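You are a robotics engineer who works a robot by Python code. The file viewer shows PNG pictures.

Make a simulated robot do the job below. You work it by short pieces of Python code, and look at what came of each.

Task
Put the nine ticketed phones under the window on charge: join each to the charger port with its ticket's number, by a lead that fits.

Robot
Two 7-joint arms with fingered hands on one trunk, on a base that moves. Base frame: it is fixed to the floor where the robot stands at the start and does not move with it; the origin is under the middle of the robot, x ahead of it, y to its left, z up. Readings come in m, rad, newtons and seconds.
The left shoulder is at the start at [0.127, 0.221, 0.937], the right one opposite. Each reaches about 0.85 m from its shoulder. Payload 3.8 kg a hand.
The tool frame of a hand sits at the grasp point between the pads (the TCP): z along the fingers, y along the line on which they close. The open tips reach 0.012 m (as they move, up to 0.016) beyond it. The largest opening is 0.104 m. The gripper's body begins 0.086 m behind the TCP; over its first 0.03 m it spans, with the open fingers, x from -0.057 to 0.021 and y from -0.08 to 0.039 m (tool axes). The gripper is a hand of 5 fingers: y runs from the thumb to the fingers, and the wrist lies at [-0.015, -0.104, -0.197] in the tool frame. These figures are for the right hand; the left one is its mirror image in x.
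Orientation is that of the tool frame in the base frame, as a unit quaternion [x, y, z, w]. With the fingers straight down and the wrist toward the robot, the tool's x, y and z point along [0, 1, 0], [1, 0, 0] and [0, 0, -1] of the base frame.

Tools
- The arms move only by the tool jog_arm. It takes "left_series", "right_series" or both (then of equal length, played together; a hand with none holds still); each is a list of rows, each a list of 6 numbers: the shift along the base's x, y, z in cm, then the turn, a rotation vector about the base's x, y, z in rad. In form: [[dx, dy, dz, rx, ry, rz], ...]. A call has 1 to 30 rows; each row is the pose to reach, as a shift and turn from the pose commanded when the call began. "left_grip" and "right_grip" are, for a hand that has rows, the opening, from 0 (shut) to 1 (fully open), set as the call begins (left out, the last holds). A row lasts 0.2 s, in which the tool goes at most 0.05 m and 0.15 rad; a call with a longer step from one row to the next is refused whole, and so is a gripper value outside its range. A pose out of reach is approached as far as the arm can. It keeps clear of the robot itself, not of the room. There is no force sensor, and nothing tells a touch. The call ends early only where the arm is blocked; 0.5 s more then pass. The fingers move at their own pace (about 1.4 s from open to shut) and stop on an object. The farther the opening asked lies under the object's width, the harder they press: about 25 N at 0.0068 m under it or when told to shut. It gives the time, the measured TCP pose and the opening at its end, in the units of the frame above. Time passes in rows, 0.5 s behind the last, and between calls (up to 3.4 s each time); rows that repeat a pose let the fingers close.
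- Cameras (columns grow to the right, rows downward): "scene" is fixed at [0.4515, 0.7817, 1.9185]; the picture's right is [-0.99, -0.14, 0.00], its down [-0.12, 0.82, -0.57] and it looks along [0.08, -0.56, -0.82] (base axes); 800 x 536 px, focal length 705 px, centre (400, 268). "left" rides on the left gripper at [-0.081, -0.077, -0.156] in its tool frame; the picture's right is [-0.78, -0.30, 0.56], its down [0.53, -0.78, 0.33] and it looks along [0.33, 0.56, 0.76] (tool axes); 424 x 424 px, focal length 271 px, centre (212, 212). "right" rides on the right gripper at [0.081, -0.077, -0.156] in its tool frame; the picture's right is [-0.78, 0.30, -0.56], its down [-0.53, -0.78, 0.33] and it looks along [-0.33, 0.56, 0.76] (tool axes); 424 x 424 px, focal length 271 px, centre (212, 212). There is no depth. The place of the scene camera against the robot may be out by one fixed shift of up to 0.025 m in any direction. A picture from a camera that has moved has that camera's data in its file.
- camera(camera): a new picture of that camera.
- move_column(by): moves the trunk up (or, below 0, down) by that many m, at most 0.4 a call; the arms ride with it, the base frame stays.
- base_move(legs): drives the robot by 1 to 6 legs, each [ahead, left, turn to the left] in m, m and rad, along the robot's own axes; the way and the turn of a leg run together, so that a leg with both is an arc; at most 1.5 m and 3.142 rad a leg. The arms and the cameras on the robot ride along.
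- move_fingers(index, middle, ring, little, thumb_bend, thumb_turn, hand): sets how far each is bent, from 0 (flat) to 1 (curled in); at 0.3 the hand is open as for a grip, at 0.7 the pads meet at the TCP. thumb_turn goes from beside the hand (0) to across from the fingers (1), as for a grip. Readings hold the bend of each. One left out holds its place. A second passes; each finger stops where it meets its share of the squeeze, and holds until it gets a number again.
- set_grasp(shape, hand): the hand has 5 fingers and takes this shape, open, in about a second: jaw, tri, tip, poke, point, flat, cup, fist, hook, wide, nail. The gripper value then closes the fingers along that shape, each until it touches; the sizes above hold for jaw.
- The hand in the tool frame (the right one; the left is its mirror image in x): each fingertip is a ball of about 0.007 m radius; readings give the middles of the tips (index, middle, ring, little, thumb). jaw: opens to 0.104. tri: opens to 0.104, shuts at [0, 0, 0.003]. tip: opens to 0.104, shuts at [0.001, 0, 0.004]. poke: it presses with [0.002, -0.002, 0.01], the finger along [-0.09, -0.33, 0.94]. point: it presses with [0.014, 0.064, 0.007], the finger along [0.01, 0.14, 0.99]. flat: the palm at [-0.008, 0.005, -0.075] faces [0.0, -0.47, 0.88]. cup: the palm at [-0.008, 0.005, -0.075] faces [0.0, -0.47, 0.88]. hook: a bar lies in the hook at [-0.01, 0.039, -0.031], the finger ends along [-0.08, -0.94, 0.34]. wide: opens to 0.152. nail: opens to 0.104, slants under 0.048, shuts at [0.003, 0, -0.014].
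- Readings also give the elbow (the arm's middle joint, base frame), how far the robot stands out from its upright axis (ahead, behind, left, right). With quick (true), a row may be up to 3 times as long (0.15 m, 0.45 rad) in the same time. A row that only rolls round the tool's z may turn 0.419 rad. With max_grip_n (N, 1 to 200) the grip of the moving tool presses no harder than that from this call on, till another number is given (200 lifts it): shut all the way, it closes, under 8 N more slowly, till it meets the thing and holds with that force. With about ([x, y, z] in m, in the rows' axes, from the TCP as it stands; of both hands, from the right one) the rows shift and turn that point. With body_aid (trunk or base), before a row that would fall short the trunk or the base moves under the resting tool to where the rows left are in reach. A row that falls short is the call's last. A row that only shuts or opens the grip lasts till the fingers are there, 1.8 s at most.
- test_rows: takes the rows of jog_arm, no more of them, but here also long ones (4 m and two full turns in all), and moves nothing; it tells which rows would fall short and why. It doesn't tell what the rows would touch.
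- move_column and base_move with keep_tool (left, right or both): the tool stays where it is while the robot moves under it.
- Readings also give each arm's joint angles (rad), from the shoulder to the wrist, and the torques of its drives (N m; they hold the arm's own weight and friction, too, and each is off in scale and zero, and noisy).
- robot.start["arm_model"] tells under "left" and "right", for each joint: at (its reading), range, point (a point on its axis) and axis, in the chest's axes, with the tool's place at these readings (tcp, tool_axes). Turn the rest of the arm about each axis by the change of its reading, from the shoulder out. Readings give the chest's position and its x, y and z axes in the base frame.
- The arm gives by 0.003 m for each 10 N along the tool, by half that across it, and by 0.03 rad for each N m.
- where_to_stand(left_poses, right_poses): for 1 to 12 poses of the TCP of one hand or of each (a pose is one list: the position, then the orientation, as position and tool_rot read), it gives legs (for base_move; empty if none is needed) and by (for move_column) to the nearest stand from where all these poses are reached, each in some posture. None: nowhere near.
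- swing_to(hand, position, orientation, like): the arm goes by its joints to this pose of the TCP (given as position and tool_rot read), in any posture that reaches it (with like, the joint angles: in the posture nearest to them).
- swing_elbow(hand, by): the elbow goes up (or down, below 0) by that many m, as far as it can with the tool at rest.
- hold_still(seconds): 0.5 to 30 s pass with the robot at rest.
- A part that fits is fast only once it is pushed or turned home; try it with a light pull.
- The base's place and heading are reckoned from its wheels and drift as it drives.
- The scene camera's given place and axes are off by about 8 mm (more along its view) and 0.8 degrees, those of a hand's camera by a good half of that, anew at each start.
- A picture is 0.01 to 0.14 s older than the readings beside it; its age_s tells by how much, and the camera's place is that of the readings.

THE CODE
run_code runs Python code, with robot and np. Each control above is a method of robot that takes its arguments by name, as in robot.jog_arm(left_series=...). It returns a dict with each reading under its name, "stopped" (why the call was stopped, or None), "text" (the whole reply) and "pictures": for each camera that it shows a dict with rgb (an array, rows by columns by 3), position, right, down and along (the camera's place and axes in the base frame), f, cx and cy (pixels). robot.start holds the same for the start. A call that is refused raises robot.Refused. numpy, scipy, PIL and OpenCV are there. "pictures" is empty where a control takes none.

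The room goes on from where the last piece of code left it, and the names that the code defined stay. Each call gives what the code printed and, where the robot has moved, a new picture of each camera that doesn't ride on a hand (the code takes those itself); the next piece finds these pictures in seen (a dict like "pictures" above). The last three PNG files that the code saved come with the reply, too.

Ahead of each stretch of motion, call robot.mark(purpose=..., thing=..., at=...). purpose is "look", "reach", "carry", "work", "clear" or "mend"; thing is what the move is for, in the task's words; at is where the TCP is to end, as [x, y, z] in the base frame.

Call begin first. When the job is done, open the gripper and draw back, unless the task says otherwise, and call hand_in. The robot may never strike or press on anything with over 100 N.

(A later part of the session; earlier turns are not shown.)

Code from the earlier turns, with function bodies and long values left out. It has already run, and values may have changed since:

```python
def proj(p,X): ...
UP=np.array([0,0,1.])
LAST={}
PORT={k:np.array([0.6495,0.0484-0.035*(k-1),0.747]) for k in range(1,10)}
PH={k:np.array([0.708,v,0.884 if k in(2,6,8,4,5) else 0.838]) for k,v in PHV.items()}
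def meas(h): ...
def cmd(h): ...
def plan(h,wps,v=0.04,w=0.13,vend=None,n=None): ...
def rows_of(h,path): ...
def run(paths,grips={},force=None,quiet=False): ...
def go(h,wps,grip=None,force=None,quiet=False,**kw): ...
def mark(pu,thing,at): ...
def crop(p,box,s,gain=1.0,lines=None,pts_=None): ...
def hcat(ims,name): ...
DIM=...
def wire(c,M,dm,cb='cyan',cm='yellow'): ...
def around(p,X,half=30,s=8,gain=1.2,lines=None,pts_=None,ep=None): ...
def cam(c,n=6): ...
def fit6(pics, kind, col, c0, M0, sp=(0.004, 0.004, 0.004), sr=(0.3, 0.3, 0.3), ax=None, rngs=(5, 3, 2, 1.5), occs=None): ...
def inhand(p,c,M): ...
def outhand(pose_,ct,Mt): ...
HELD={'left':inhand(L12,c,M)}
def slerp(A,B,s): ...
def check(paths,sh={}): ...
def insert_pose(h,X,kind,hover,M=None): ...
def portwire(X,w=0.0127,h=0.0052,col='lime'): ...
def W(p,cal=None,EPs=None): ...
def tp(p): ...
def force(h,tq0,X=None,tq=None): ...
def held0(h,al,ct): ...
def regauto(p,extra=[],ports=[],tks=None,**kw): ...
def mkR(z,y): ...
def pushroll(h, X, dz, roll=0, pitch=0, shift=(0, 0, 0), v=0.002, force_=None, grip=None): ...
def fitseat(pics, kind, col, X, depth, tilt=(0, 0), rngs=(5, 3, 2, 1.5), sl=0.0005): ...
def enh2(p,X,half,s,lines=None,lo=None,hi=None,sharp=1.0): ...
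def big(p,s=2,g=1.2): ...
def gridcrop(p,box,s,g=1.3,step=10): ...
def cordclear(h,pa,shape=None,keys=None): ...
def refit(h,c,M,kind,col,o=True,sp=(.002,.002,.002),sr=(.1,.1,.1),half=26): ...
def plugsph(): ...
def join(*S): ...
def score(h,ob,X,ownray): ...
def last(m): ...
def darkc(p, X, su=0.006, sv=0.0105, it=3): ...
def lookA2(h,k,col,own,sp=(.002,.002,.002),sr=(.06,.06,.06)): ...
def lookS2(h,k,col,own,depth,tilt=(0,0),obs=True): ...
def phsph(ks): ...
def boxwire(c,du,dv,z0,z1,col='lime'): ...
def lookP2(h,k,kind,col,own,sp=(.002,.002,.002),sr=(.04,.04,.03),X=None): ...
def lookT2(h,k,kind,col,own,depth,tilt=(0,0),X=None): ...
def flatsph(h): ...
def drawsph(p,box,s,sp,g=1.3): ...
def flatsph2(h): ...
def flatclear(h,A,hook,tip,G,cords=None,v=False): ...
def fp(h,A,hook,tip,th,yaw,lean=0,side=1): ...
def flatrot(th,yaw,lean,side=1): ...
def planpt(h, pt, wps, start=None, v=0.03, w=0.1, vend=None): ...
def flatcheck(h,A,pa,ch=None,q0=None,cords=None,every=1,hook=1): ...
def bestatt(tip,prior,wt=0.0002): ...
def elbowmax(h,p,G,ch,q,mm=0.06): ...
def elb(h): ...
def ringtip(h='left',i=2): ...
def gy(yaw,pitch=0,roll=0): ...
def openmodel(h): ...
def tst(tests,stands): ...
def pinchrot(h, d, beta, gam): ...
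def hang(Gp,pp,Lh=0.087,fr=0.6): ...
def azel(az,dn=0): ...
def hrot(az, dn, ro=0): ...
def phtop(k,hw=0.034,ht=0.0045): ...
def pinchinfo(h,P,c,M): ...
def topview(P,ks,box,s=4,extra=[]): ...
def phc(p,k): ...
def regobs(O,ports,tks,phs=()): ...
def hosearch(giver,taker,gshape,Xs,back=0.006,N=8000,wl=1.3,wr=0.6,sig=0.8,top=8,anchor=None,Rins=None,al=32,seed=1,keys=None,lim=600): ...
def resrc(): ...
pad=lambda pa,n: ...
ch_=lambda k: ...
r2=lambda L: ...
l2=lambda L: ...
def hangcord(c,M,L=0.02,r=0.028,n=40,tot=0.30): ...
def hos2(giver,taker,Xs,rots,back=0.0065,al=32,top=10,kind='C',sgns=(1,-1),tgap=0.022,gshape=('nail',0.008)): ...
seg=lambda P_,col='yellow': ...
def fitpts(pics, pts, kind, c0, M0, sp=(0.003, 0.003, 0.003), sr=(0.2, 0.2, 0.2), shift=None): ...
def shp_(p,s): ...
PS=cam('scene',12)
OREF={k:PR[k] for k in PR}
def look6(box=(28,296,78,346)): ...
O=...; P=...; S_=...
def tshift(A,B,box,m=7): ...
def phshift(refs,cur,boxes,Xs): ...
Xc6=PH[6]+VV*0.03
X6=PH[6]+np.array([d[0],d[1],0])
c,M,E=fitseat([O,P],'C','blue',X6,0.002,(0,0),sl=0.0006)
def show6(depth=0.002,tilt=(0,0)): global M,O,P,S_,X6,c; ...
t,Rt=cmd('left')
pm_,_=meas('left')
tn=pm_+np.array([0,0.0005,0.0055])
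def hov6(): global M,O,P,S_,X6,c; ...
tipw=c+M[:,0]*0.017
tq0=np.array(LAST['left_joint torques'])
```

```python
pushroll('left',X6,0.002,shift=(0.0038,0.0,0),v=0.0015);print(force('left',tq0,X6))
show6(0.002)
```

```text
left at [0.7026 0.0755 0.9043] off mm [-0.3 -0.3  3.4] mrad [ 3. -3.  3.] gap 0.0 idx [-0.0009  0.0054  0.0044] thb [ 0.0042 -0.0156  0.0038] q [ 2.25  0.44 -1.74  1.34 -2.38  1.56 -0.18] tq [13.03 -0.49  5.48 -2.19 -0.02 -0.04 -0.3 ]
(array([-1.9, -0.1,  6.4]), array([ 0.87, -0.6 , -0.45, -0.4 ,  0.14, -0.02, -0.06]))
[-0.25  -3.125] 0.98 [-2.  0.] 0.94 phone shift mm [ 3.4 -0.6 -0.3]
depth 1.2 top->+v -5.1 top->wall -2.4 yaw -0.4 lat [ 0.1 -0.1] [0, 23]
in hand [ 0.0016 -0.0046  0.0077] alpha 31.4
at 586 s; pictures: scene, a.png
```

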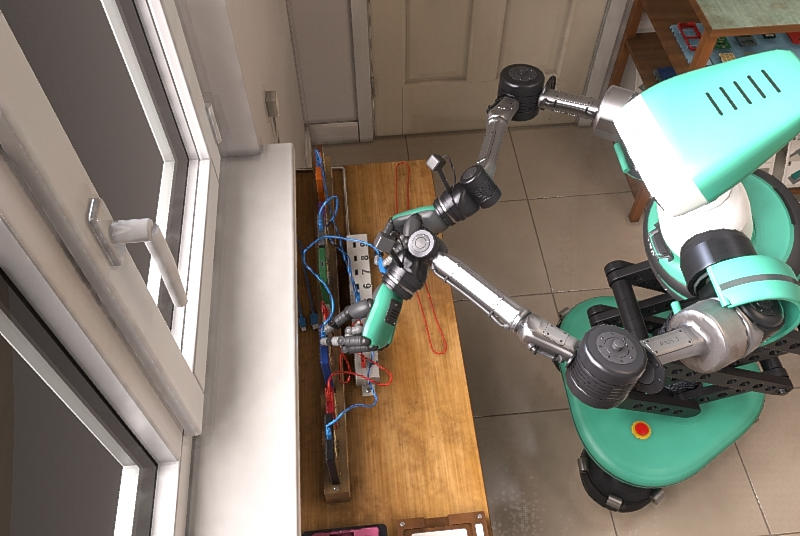

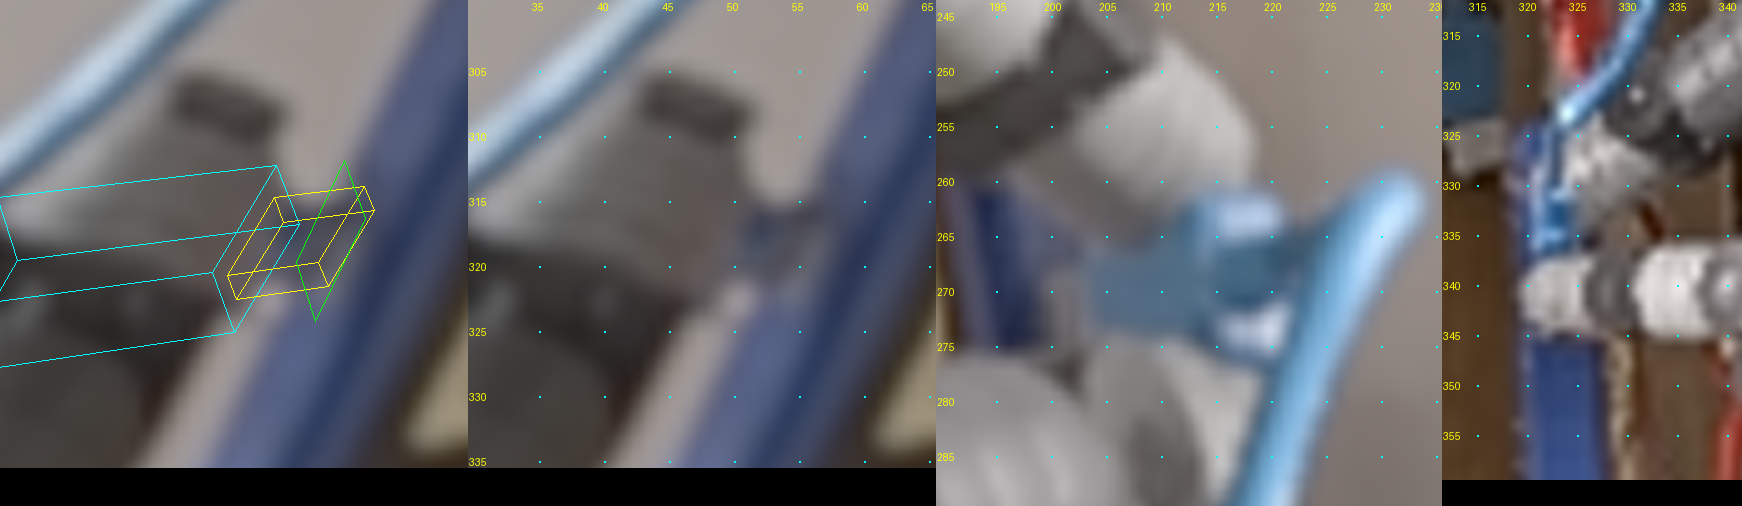

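```python
pushroll('left',X6,0.0008,shift=(0.0012,0.0018,0),v=0.001);print(force('left',tq0,X6))
show6(0.002)
```

```text
left at [0.7026 0.0774 0.9035] off mm [-1.5 -0.2  3.4] mrad [ 3. -3.  3.] gap 0.0 idx [-0.0009  0.0054  0.0044] thb [ 0.0035 -0.0158  0.0038] q [ 2.25  0.44 -1.74  1.33 -2.38  1.55 -0.19] tq [13.08 -0.31  5.99 -2.29 -0.15  0.02 -0.28]
(array([-1.7, -0.2,  5.8]), array([ 0.49, -0.49, -0.13, -0.44,  0.13, -0.01, -0.06]))
[-0.375 -3.   ] 0.99 [-2.  0.] 0.93 phone shift mm [ 3.3 -0.5 -0.2]
depth 1.9 top->+v -2.4 top->wall 0.5 yaw 0.2 lat [-0.1 -0.1] [7, 24]
in hand [ 0.0017 -0.0052  0.0074] alpha 28.7
at 587 s; pictures: scene, a.png
```

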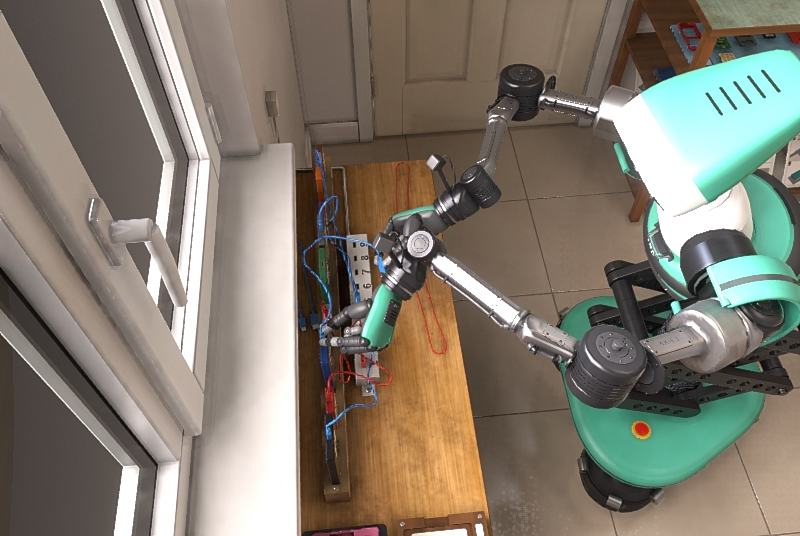

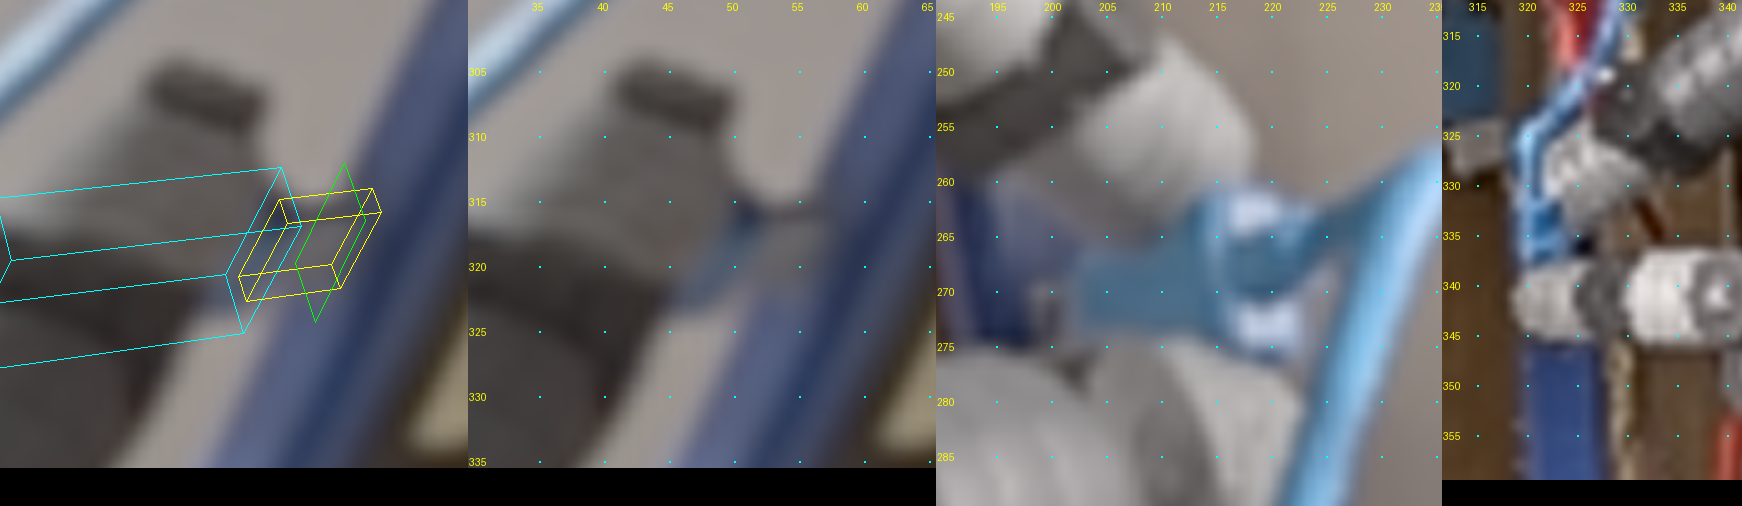

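```python
pushroll('left',X6,0.0075,shift=(0.0012,-0.0011,0),v=0.0019,force_=16,grip=0);print(force('left',tq0,X6))
show6(0.005)
```

```text
left at [0.7028 0.0764 0.8999] off mm [-2.5 -0.1  7.3] mrad [  3. -10.   4.] gap 0.0 idx [-0.0017  0.0042  0.004 ] thb [ 0.0021 -0.0161  0.0039] q [ 2.24  0.44 -1.74  1.33 -2.39  1.55 -0.18] tq [ 8.72 -1.3   3.83 -1.55  1.18 -0.09 -0.49]
(array([-2.5,  0.8, 12.4]), array([ 0.62, -0.81, -0.28, -0.52,  0.16,  0.03, -0.01]))
[ 0.75  -4.125] 0.93 [-2.     0.125] 0.92 phone shift mm [ 3.7 -1.2 -1.1]
depth 4.0 top->+v 0.7 top->wall -0.9 yaw -1.1 lat [-0.1 -0. ] [1, 25]
in hand [ 0.0007 -0.0052  0.0068] alpha 30.1
at 588 s; pictures: scene, a.png
```

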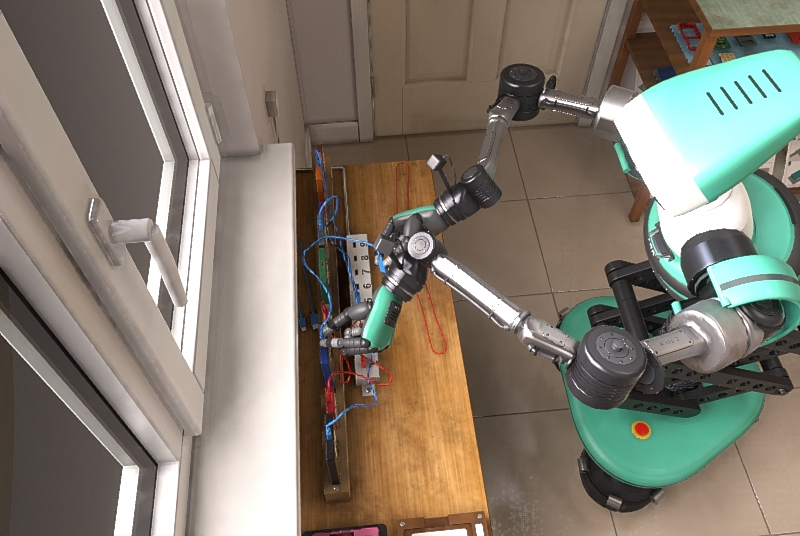

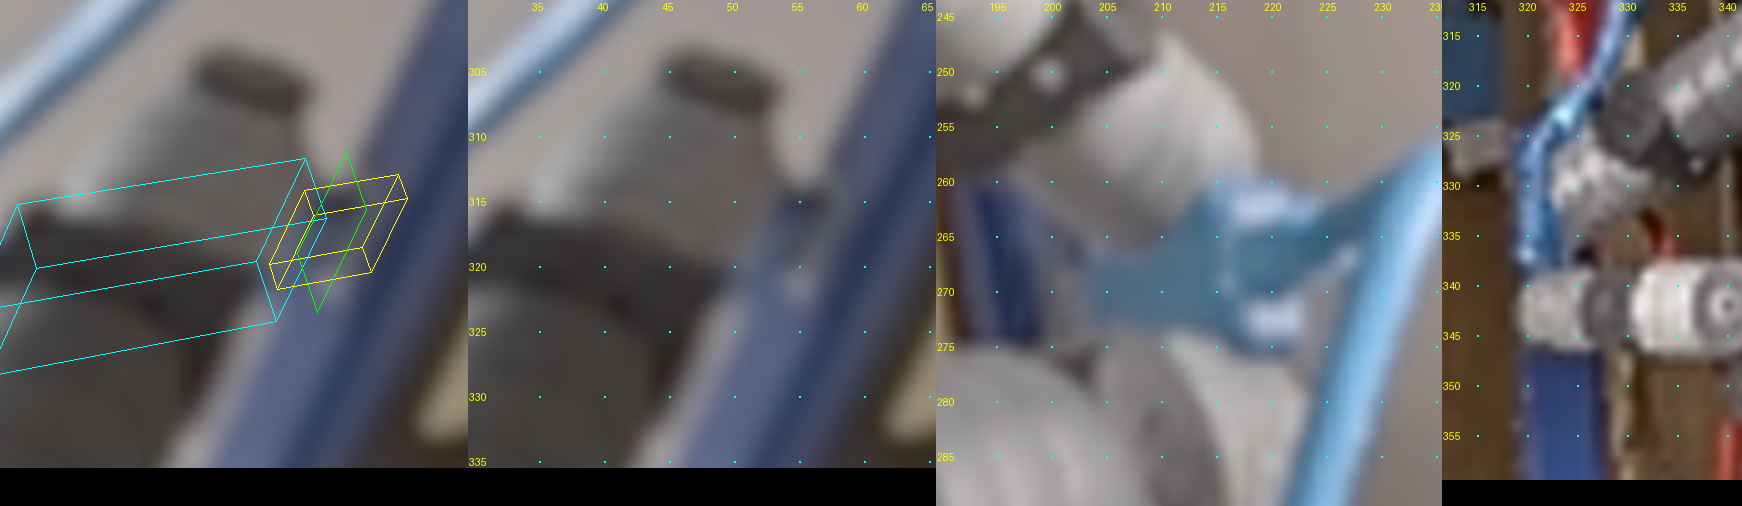

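```python
pushroll('left',X6,0.0045,shift=(0.0006,-0.0005,0),v=0.0015);print(force('left',tq0,X6))
show6(0.006)
```

```text
left at [0.7043 0.0781 0.8979] off mm [-1.7  2.1  9.8] mrad [  1. -12.   6.] gap 0.0 idx [-0.0017  0.0042  0.004 ] thb [ 0.0028 -0.0163  0.0038] q [ 2.23  0.44 -1.74  1.33 -2.4   1.54 -0.17] tq [ 7.7  -1.69  3.24 -0.51  1.56 -0.48 -0.58]
(array([-3.1,  2.3, 14.3]), array([ 0.87, -0.25, -0.52, -0.12,  0.13, -0.04, -0.  ]))
[ 1. -5.] 0.8 [-2.125  0.125] 0.91 phone shift mm [ 4.3 -1.6 -1.4]
depth 7.4 top->+v 7.6 top->wall 5.1 yaw -1.0 lat [ 0.2 -0.1] [2, 24]
in hand [ 0.0013 -0.0053  0.0078] alpha 24.1
at 589 s; pictures: scene, a.png
```

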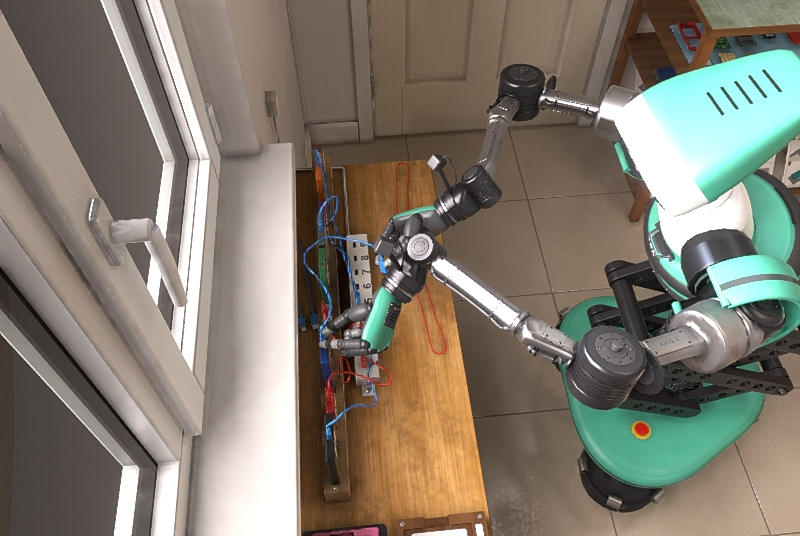

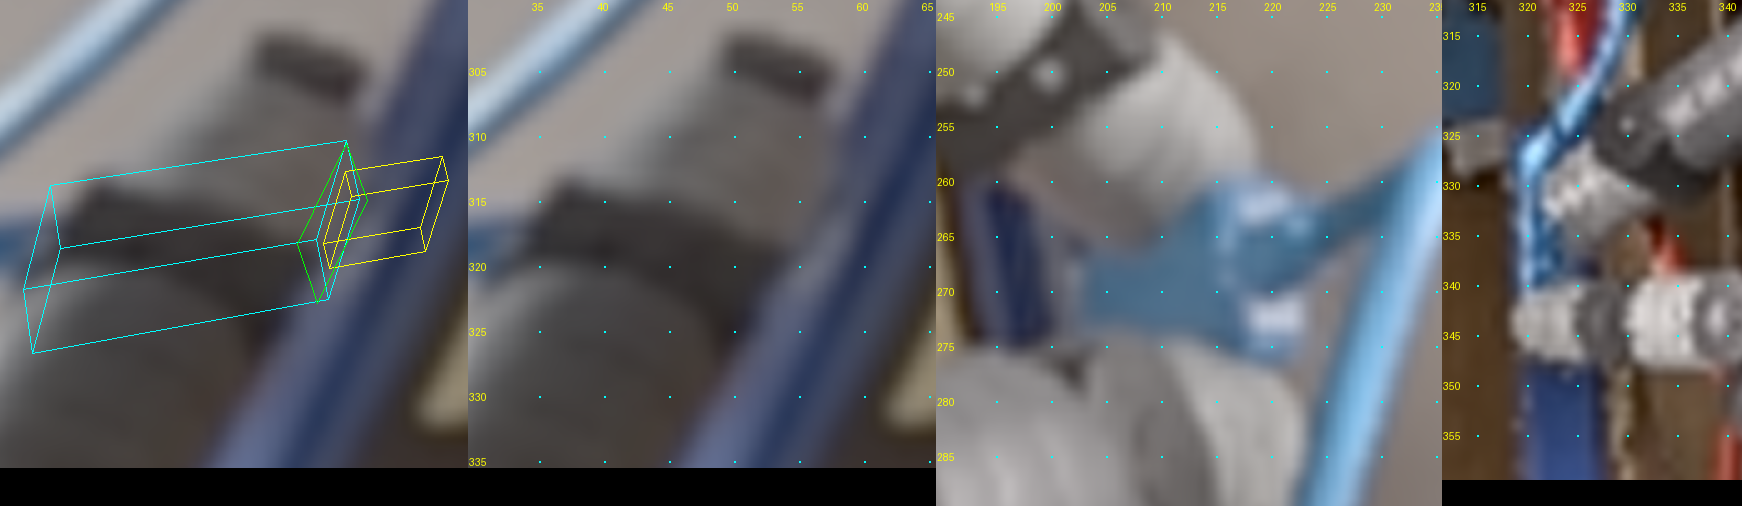

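```python
t,Rt=cmd('left')
go('left',[(t+UP*0.0145+np.array([-0.003,0.002,0]),Rt)],v=0.004)
print(force('left',tq0,X6))
P,O,S_=look6()
print(tshift(OREF,O,(52,338,66,352)),tshift(PS,S_,(319,352,331,370)))
hcat([gridcrop(O,(25,298,70,350),12,1.8,5),gridcrop(P,(186,244,236,294),11,1.8,5),gridcrop(S_,(312,312,342,368),10,1.3,5)],'a.png')
```

```text
left at [0.704  0.0785 0.9019] off mm [ 1.1  0.5 -0.7] mrad [2. 2. 2.] gap 0.0 idx [-0.0024  0.005   0.0046] thb [ 0.0057 -0.0149  0.0047] q [ 2.25  0.45 -1.74  1.34 -2.38  1.55 -0.19] tq [19.13  0.65  8.99 -2.24 -1.84  0.04  0.09]
(array([ 0.7, -0.4, -3.5]), array([ 0.32,  0.31, -0.16,  0.13,  0.04, -0.07, -0.02]))
(array([-1.875, -1.625]), np.float32(0.9955018)) (array([-2.,  0.]), np.float32(0.92194927))
at 591 s; pictures: scene, a.png
```

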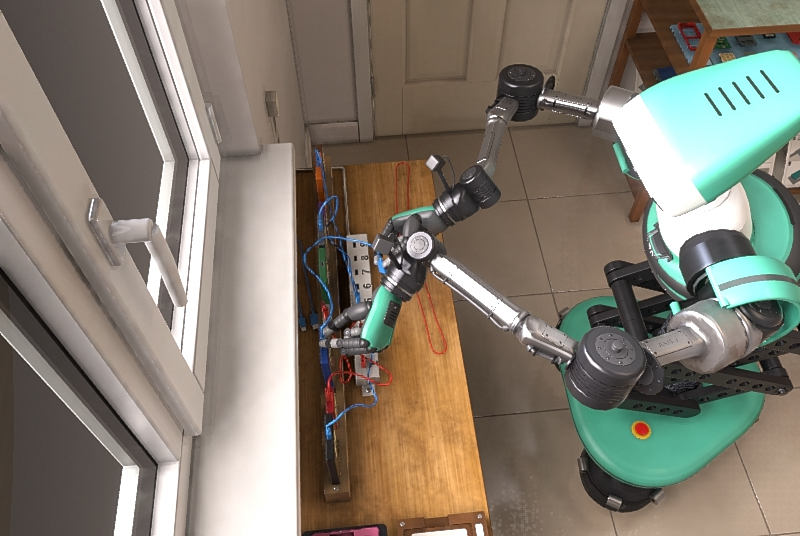

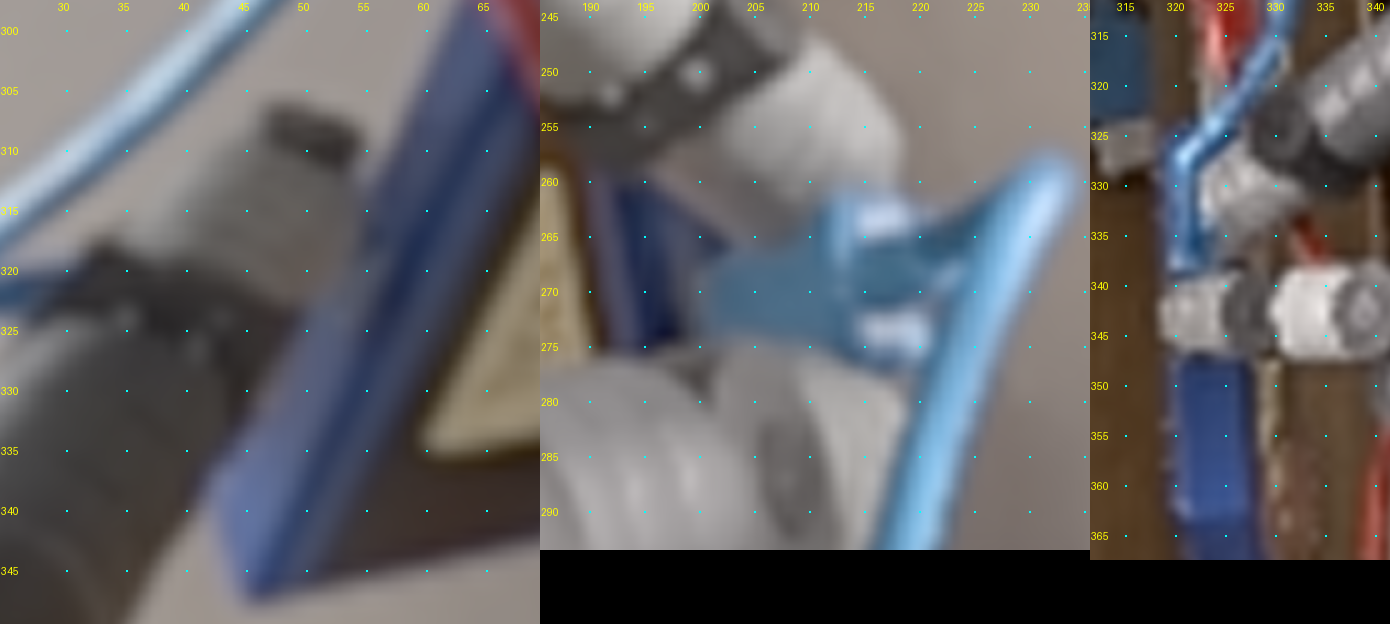

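```python
t,Rt=cmd('left');O1=O
go('left',[(t+UP*0.003,Rt)],v=0.003)
print(force('left',tq0,X6))
P,O,S_=look6()
print(tshift(O1,O,(52,336,66,350)),'thumb',tshift(O1,O,(42,303,56,316)),'per mm up',proj(W(O),PH[6]+UP*0.001)-proj(W(O),PH[6]))
hcat([gridcrop(O,(25,298,70,350),12,1.8,5),gridcrop(P,(186,244,236,294),11,1.8,5)],'a.png')
```

```text
left at [0.7029 0.078  0.905 ] off mm [-0.   0.  -0.6] mrad [3. 2. 5.] gap 0.0 idx [-0.0024  0.005   0.0046] thb [ 0.0057 -0.0149  0.0047] q [ 2.25  0.45 -1.73  1.33 -2.38  1.56 -0.19] tq [18.65 -0.14  8.68 -2.4  -1.75 -0.11 -0.05]
(array([-0.2,  0. , -2.5]), array([ 0.46, -0.2 , -0.24, -0.15, -0.01, -0.04, -0.13]))
(array([-3.625,  0.625]), np.float32(0.99854726)) thumb (array([-3.5 ,  0.25]), np.float32(0.9920907)) per mm up [-1.0396  0.1721]
at 592 s; pictures: scene, a.png
```

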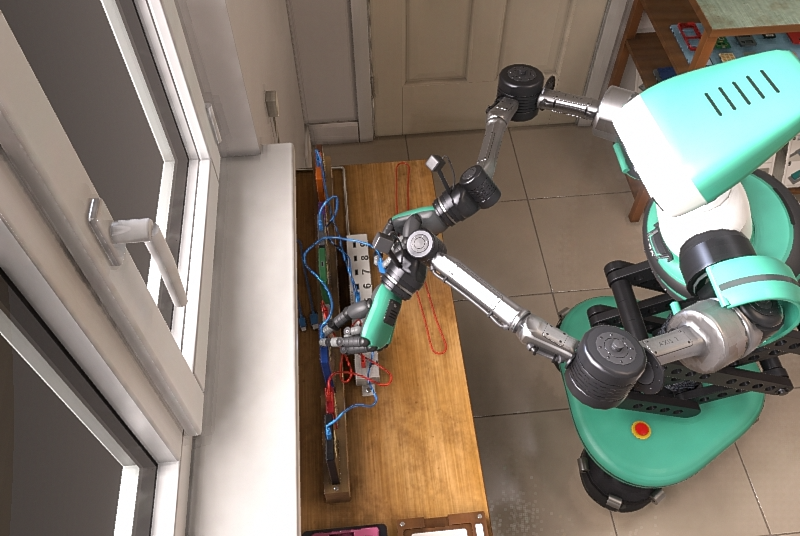

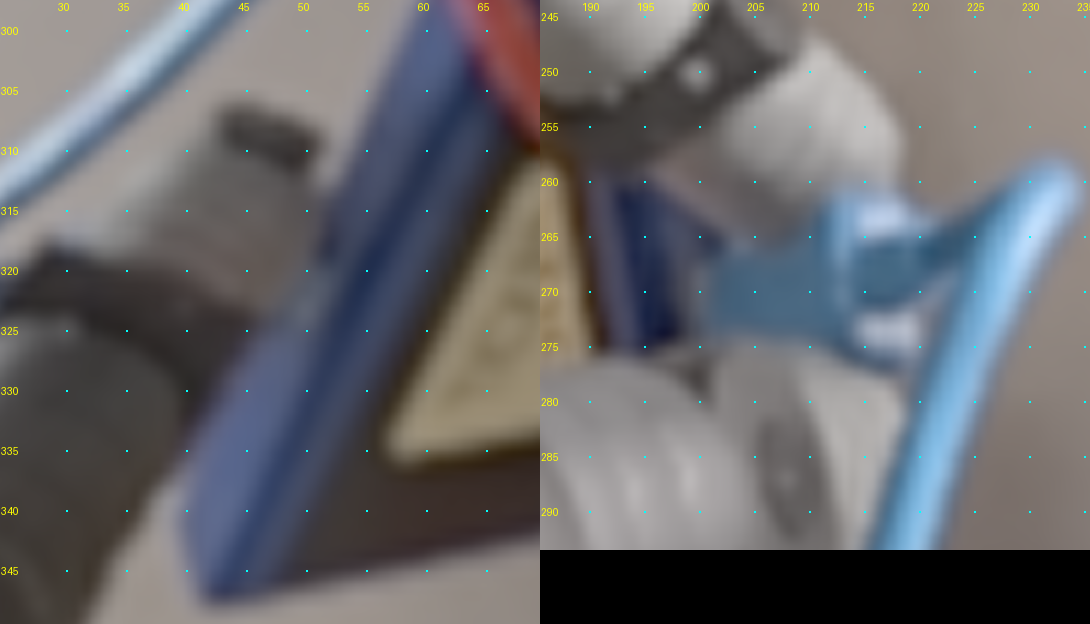

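```python
t,Rt=cmd('left');zl=Rt.apply([0,0,1]);t=t+np.array([-0.002,0,-0.006])
po,Ro=np.array([0.555,0.052,0.797]),mkR([0.65,-0.71,-0.26],[0.6,0.68,-0.40])
paL=[(t,Rt)]*2+plan('left',[(t-zl*0.03+np.array([0,0.002,0]),Rt),(t-zl*0.09+np.array([0,0.01,-0.01]),slerp(Rt,Ro,0.15)),((0.555,0.085,0.88),slerp(Rt,Ro,0.7)),(po,Ro)],v=0.03,vend=0.02)[1:]
check({'left':paL},{'left':('tip',0.018)});cordclear('left',paL,('tip',0.018));print(robot.test_rows(left_series=rows_of('left',paL))['text'][:200])
```

```text
left n 12 err 0.0000 margin 0.10 |j6| 0.88 body ((0.0174, 6, 'ph6'), 0) fingers ((0.0035, 0, 'ph6'), 0) q [ 1.87  1.19 -1.62  2.2  -2.77  0.88 -0.07]
between (0.0724, 0)
cords left (0.0229, 0, 1, [0.699, 0.13, 0.882])
every row is in reach
left fingertips at the last pose, as now bent (base frame): [[0.537, 0.182, 0.796], [0.479, 0.208, 0.806], [0.465, 0.206, 0.793], [0.456, 0.205, 0.785], [0.526, 0.164, 0.798]]
at 592 s; pictures: scene
```

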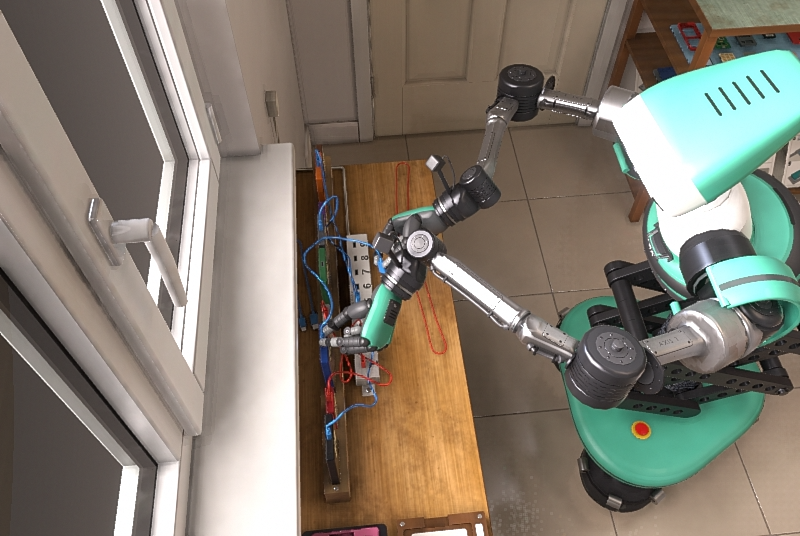

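```python
mark('clear','phone plug in phone 6',po)
go('left',[(t,Rt)],v=0.004,quiet=True)
run({'left':paL[:5]},{'left':0.2})
P,O,S_=look6();d=phshift([OREF,PS],[O,S_],[(44,332,66,352),(319,352,331,370)],[Xc6,Xc6]);X6=PH[6]+np.array([d[0],d[1],0])
c,M,E=fitseat([O,P],'C','blue',X6,0.007,(0,0),sl=0.0006)
hcat([crop(O,(20,298,70,348),13,1.8,wire(c,M,DIM['C'])),gridcrop(O,(20,298,70,348),13,1.8,5),around(P,c,36,9,1.6)],'a.png')
```

```text
left at [0.613  0.0933 0.9334] off mm [ 0.  -0.8  0.7] mrad [ 0.  1. -0.] gap 0.0212 idx [-0.0004  0.0183  0.0039] thb [ 0.0002 -0.0191  0.0022] q [ 2.37  0.78 -1.7   1.86 -2.32  1.6  -0.15] tq [13.73 -1.59  8.83 -2.54 -1.09  0.15 -0.09]
[-0.25  0.25] 0.98 [ 0.    -0.125] 0.95 phone shift mm [-0.1  0.   0.3]
depth 6.2 top->+v 1.7 top->wall 1.1 yaw -7.7 lat [-0.1  0.9] [41, 23]
at 595 s; pictures: scene, a.png
```

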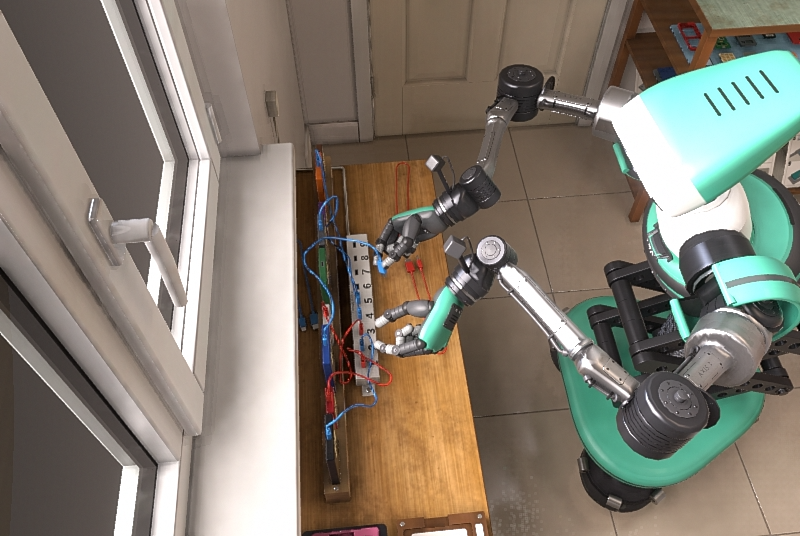

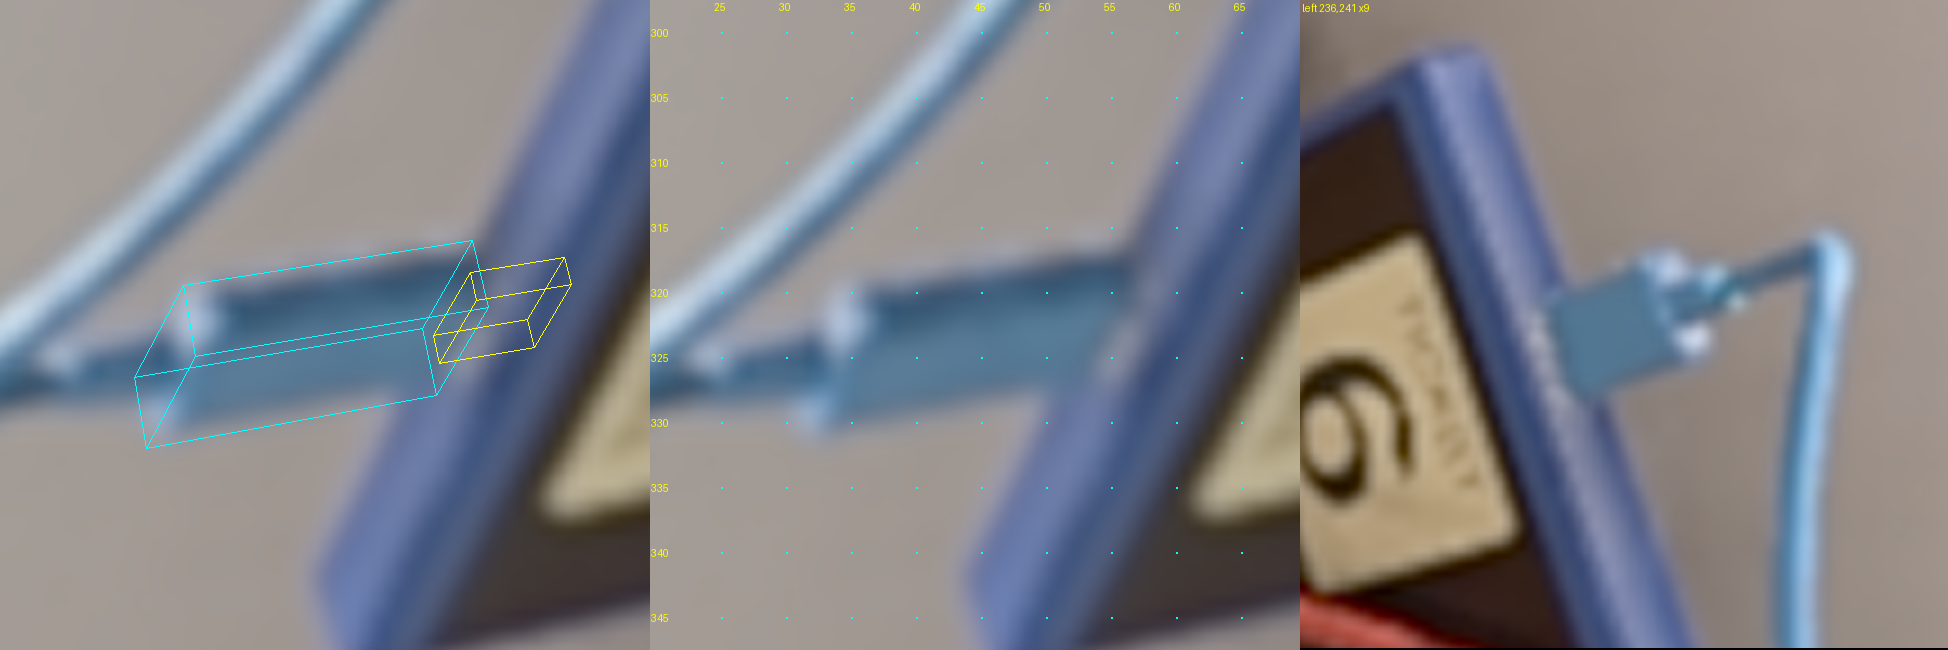

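```python
P=cam('left',20);O2=dict(O);regauto(O2,ports=[9],tks=[3,4,9]);regauto(P,tks=[6,2,1,3])
c4,M4,E=fitseat([O2],'C','blue',PH[4],0.007,(0,0),sl=0.0006)
c6,M6,E=fitseat([P],'C','blue',PH[6],0.007,(0,0),sl=0.0006)
c2_,M2_,E=fitseat([P],'C','blue',PH[2],0.007,(0,0),sl=0.0006)
hcat([enh2(O2,PH[4]+UP*0.006,20,15,sharp=0.7),enh2(P,PH[6]+UP*0.006,20,15,sharp=0.7),enh2(P,PH[2]+UP*0.006,20,15,sharp=0.7)],'a.png');print(W(O2)['position'],W(P)['position'])
```

```text
tickets [3, 4, 9]
reg right [-0.4 -0.3  0.1  0.6 -0.5  0.2] res px [ 0.1 -0.3 -0.4 -0.2  0.2  0.3 -0.1  0.1]
tickets [6, 2, 3]
reg left [ 0.5  0.5  0.  -0.3  0.4 -0.8] res px [ 0.1  0.4 -0.2  0.   0.1 -0.2]
depth 6.4 top->+v 2.2 top->wall 0.5 yaw 1.6 lat [-0.   0.1] [61]
depth 6.7 top->+v 1.8 top->wall 2.4 yaw 0.5 lat [0.  0.3] [23]
depth 8.7 top->+v 6.8 top->wall 7.0 yaw -2.2 lat [0.  0.1] [33]
[ 0.5084 -0.1739  1.0147] [0.5116 0.0609 1.1038]
at 595 s; pictures: a.png
```

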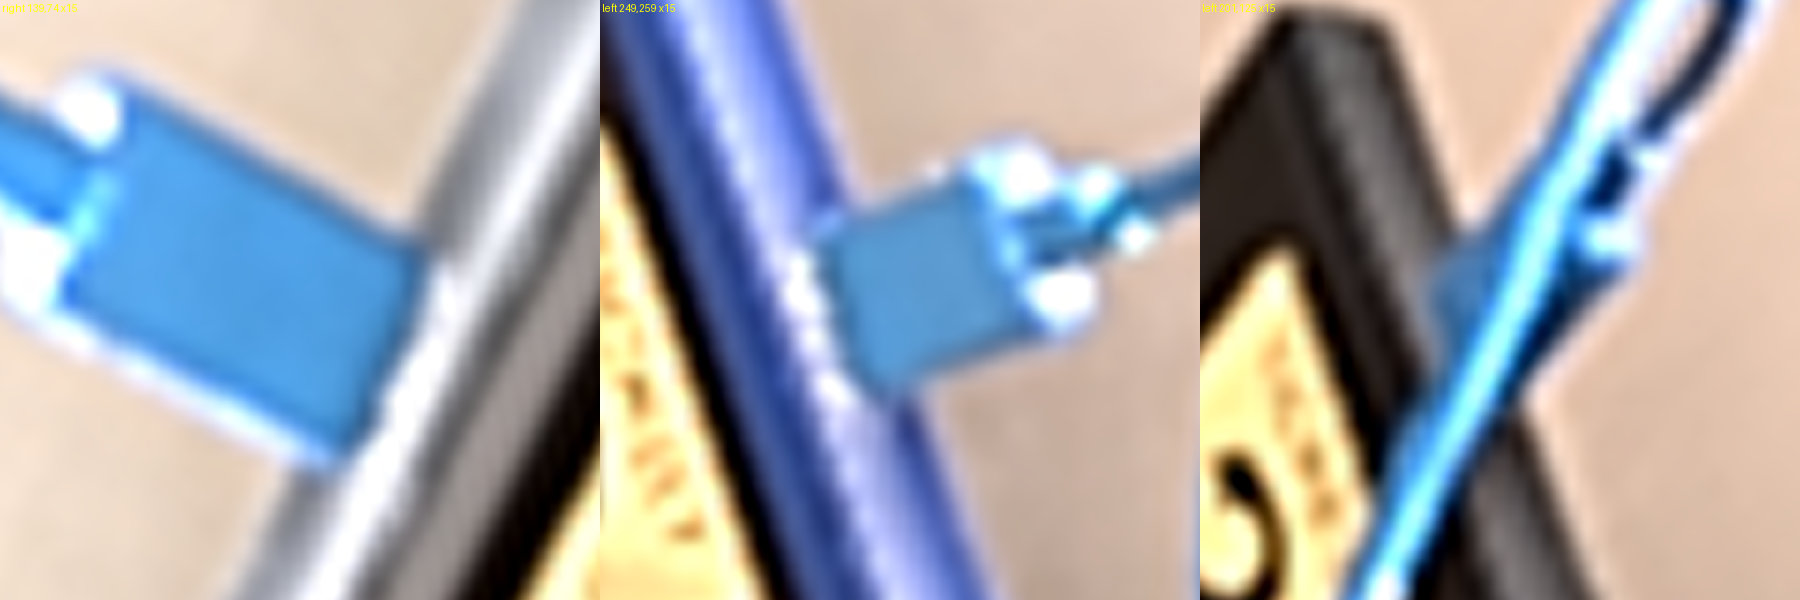

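```python
PR=cam('right',12)
c,M,E,x=fit6([PR,S_],'A','blue',*outhand(tp(PR),*HELD['right']),sp=(.0015,)*3,sr=(.08,.15,.08),rngs=(3,2,1.5));pinchinfo('right',PR,c,M)
hcat([around(PR,c,30,10,1.5,wire(c,M,DIM['A']),None,E[0]),around(S_,c,15,20,1.3,wire(c,M,DIM['A']),None,E[1])],'a.png')
X=PORT[6];ph,Gh=insert_pose('right',X,'A',0.006);t,Rt=cmd('right')
paR=plan('right',[(np.array([0.595,-0.122,0.825]),slerp(Rt,Gh,0.7)),(ph+np.array([-0.015,0,0.005]),Gh),(ph,Gh)],v=0.02,w=0.11,vend=0.008)
pL=plan('left',[((0.555,0.085,0.88),slerp(cmd('left')[1],Ro,0.65)),(po,Ro)],v=0.03,vend=0.02)
check({'left':pL,'right':paR});cordclear('right',paR);cordclear('left',pL)
n=max(len(pL),len(paR));print(robot.test_rows(left_series=rows_of('left',pad(pL,n)),right_series=rows_of('right',pad(paR,n)))['text'][:100])
```

```text
c [ 0.5986 -0.0897  0.8624] axis [-0.199   0.4584 -0.8662] in hand [-0.0037  0.      0.007 ] alpha 28.4 pinch (along,width,thick) [-7.  -0.9  0.2] y [0.034 0.998 0.06 ]
left n 11 err 0.0000 margin 0.10 |j6| 0.88 body ((0.0346, 8, 'table'), 7) fingers ((0.057, 0, 'charger'), 7) q [ 1.76  1.2  -1.5   2.2  -2.76  0.89 -0.12]
right n 11 err 0.0000 margin 0.27 |j6| 1.23 body ((0.0167, 7, 'charger'), 10) fingers ((0.0252, 0, 'charger'), 10) q [ 2.2  -0.02 -2.04  1.25 -2.28  1.67  0.11]
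between (0.0344, 10)
cords right (0.0126, 10, 3, [0.647, -0.092, 0.784])
cords left (0.0303, 7, 1, [0.6, 0.08, 0.77])
every row is in reach
left fingertips at the last pose, as now bent (base frame): [[0.542, 0.192, 0.
at 595 s; pictures: scene, a.png
```

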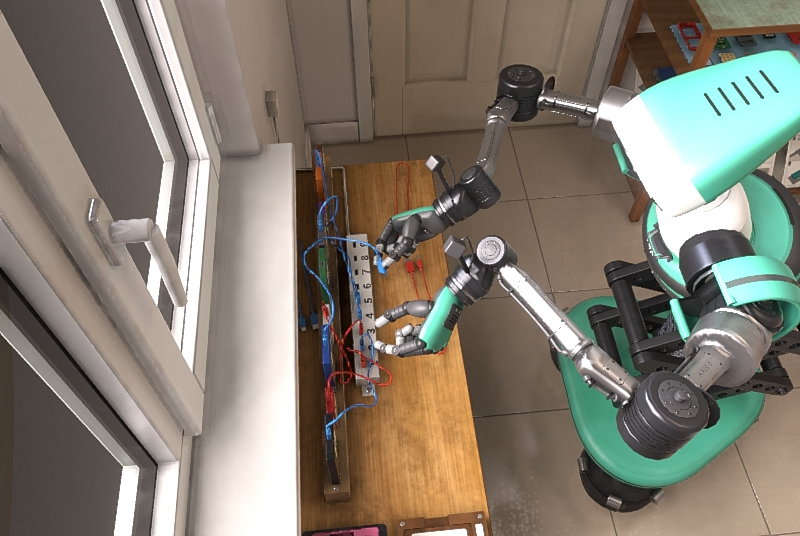

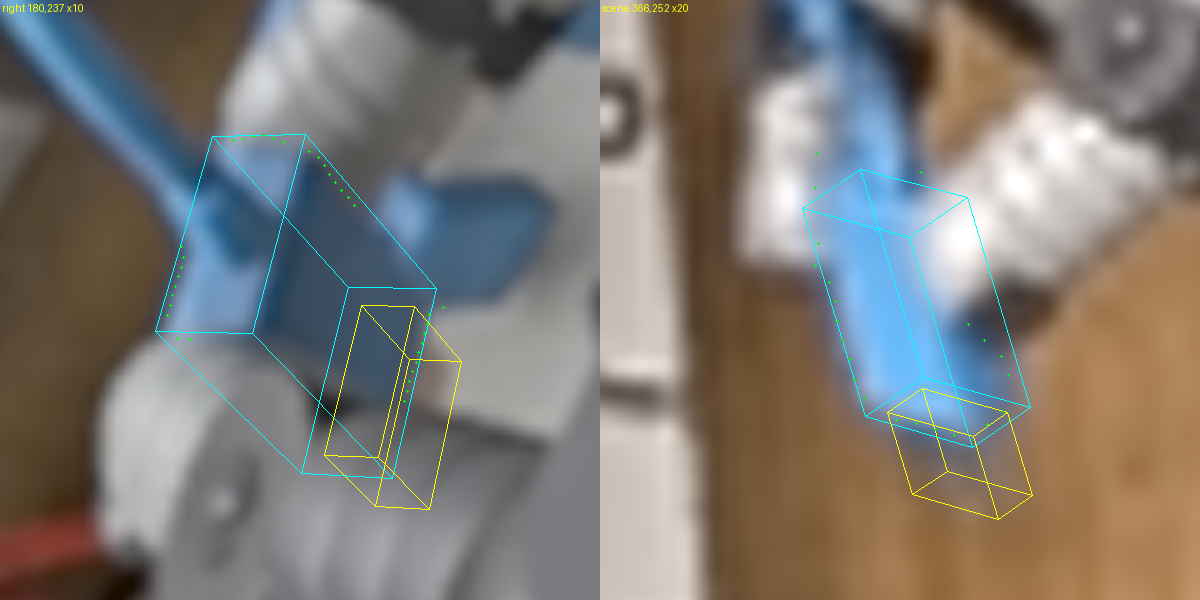

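```python
HELD['right']=held0('right',28.5,(0.0039,-0.0004,0.0072))
ph,Gh=insert_pose('right',X,'A',0.006)
paR=plan('right',[(np.array([0.595,-0.122,0.825]),slerp(Rt,Gh,0.7)),(ph+np.array([-0.015,0,0.005]),Gh),(ph,Gh)],v=0.02,w=0.11,vend=0.008)
mark('carry','charger plug of the lead for phone 6 to port 6',ph)
run({'left':pL,'right':paR})
PL=cam('left',10);PR=cam('right',10)
hcat([big(PL,2,1.4),big(PR,2,1.4)],'a.png')
```

```text
left at [0.553  0.0504 0.7968] off mm [-2.  -1.6 -0.2] mrad [ 2. -2. -0.] gap 0.0212 idx [-0.0004  0.0183  0.0039] thb [ 0.0002 -0.0191  0.0022] q [ 2.03  1.19 -1.79  2.21 -2.77  0.87 -0.01] tq [10.76  0.15  8.75  0.12 -0.93 -0.12 -0.03]
right at [ 0.6432 -0.1292  0.7835] off mm [ 0.5 -1.5  0.4] mrad [-3.  0. -1.] gap 0.0131 idx [0.002  0.0116 0.0045] thb [ 0.0026 -0.0138  0.0026] q [ 2.09  0.04 -1.91  1.27 -2.47  1.74  0.08] tq [15.87 -1.53  6.56 -0.88 -0.78  0.39 -0.07]
at 598 s; pictures: scene, a.png
```

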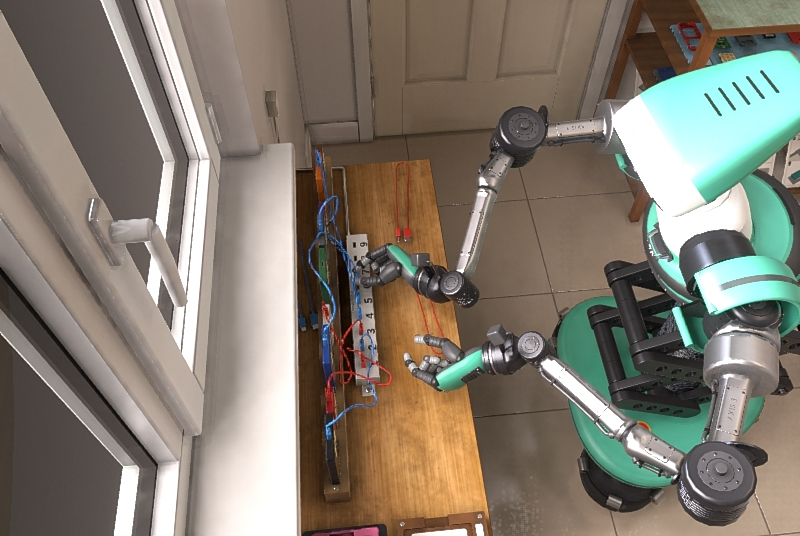

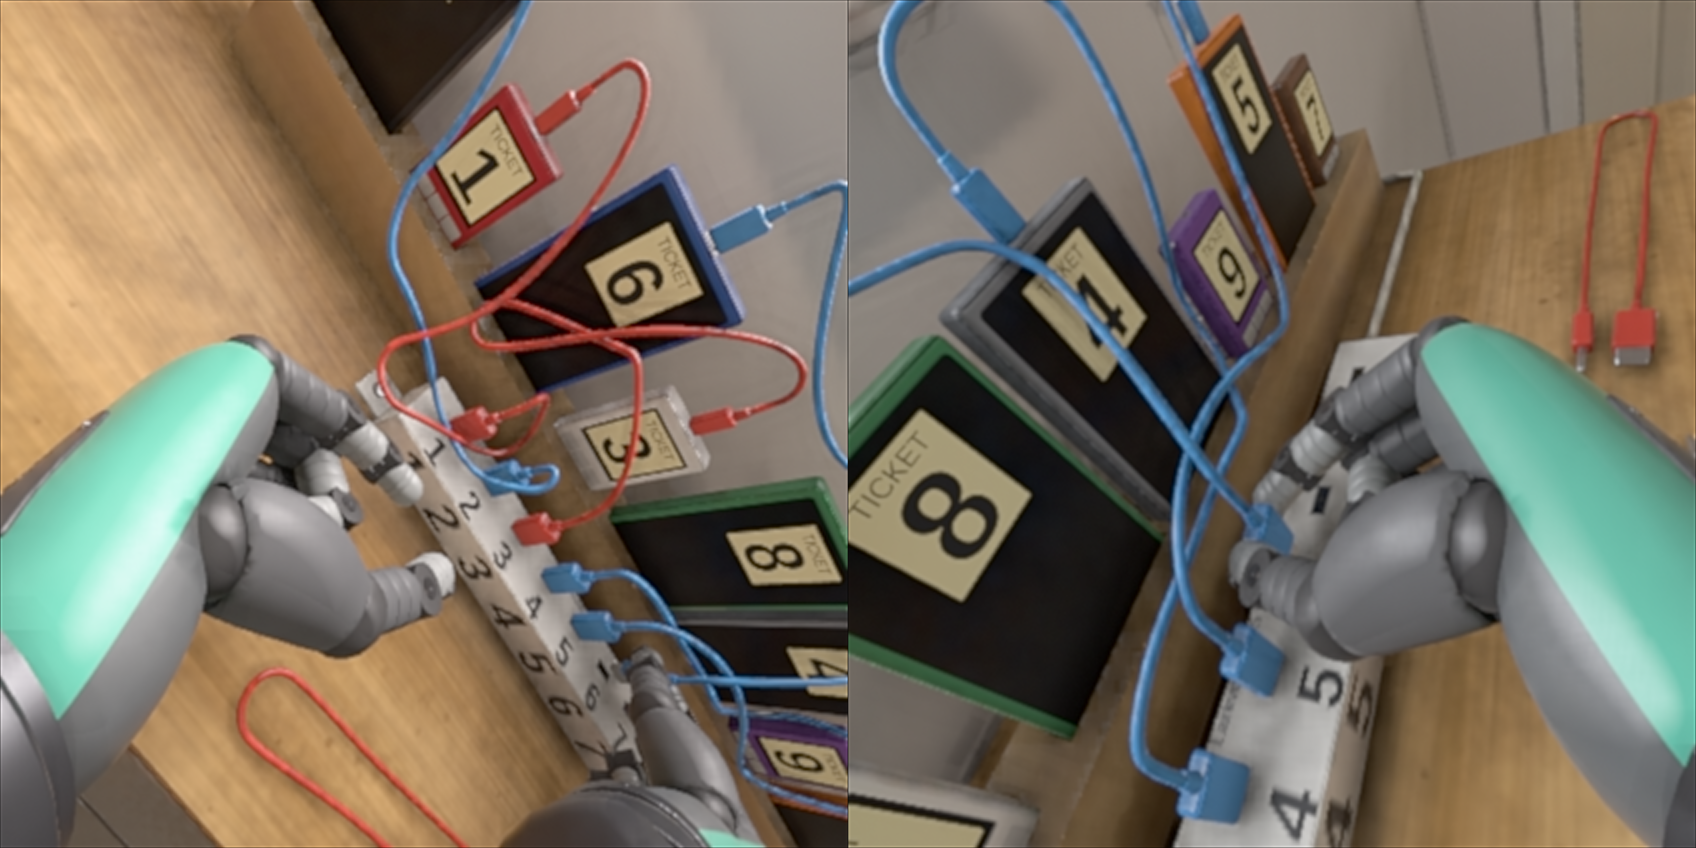

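```python
regobs(PL,[6],[8,6,1])
OREF={k:PL[k] for k in PL}
own=([7],[8,9,5]);regauto(PR,ports=own[0],tks=own[1])
c,M,P,O=lookA2('right',6,'blue',own,sr=(.06,.1,.06))
```

```text
tickets [8, 6, 1]
reg left [ 0.4  0.4 -0.4 -0.5  1.3 -0.4] res px [ 0.  -0.1  0.2  0.1  0.  -0.  -0.1  0.1]
tickets [5]
reg right [ 0.8  0.1 -1.6  0.4  0.3 -0.8] res px [ 0.3  0.1 -0.2 -0.1]
in hand [-0.0031 -0.0014  0.0052] alpha 30.3 axis [ 0.0305 -0.0076 -0.9995] n [-0.9973 -0.0665 -0.03  ] tip mm [-0.5  0.8  7.7] [8, 44]
at 598 s; pictures: a.png
```

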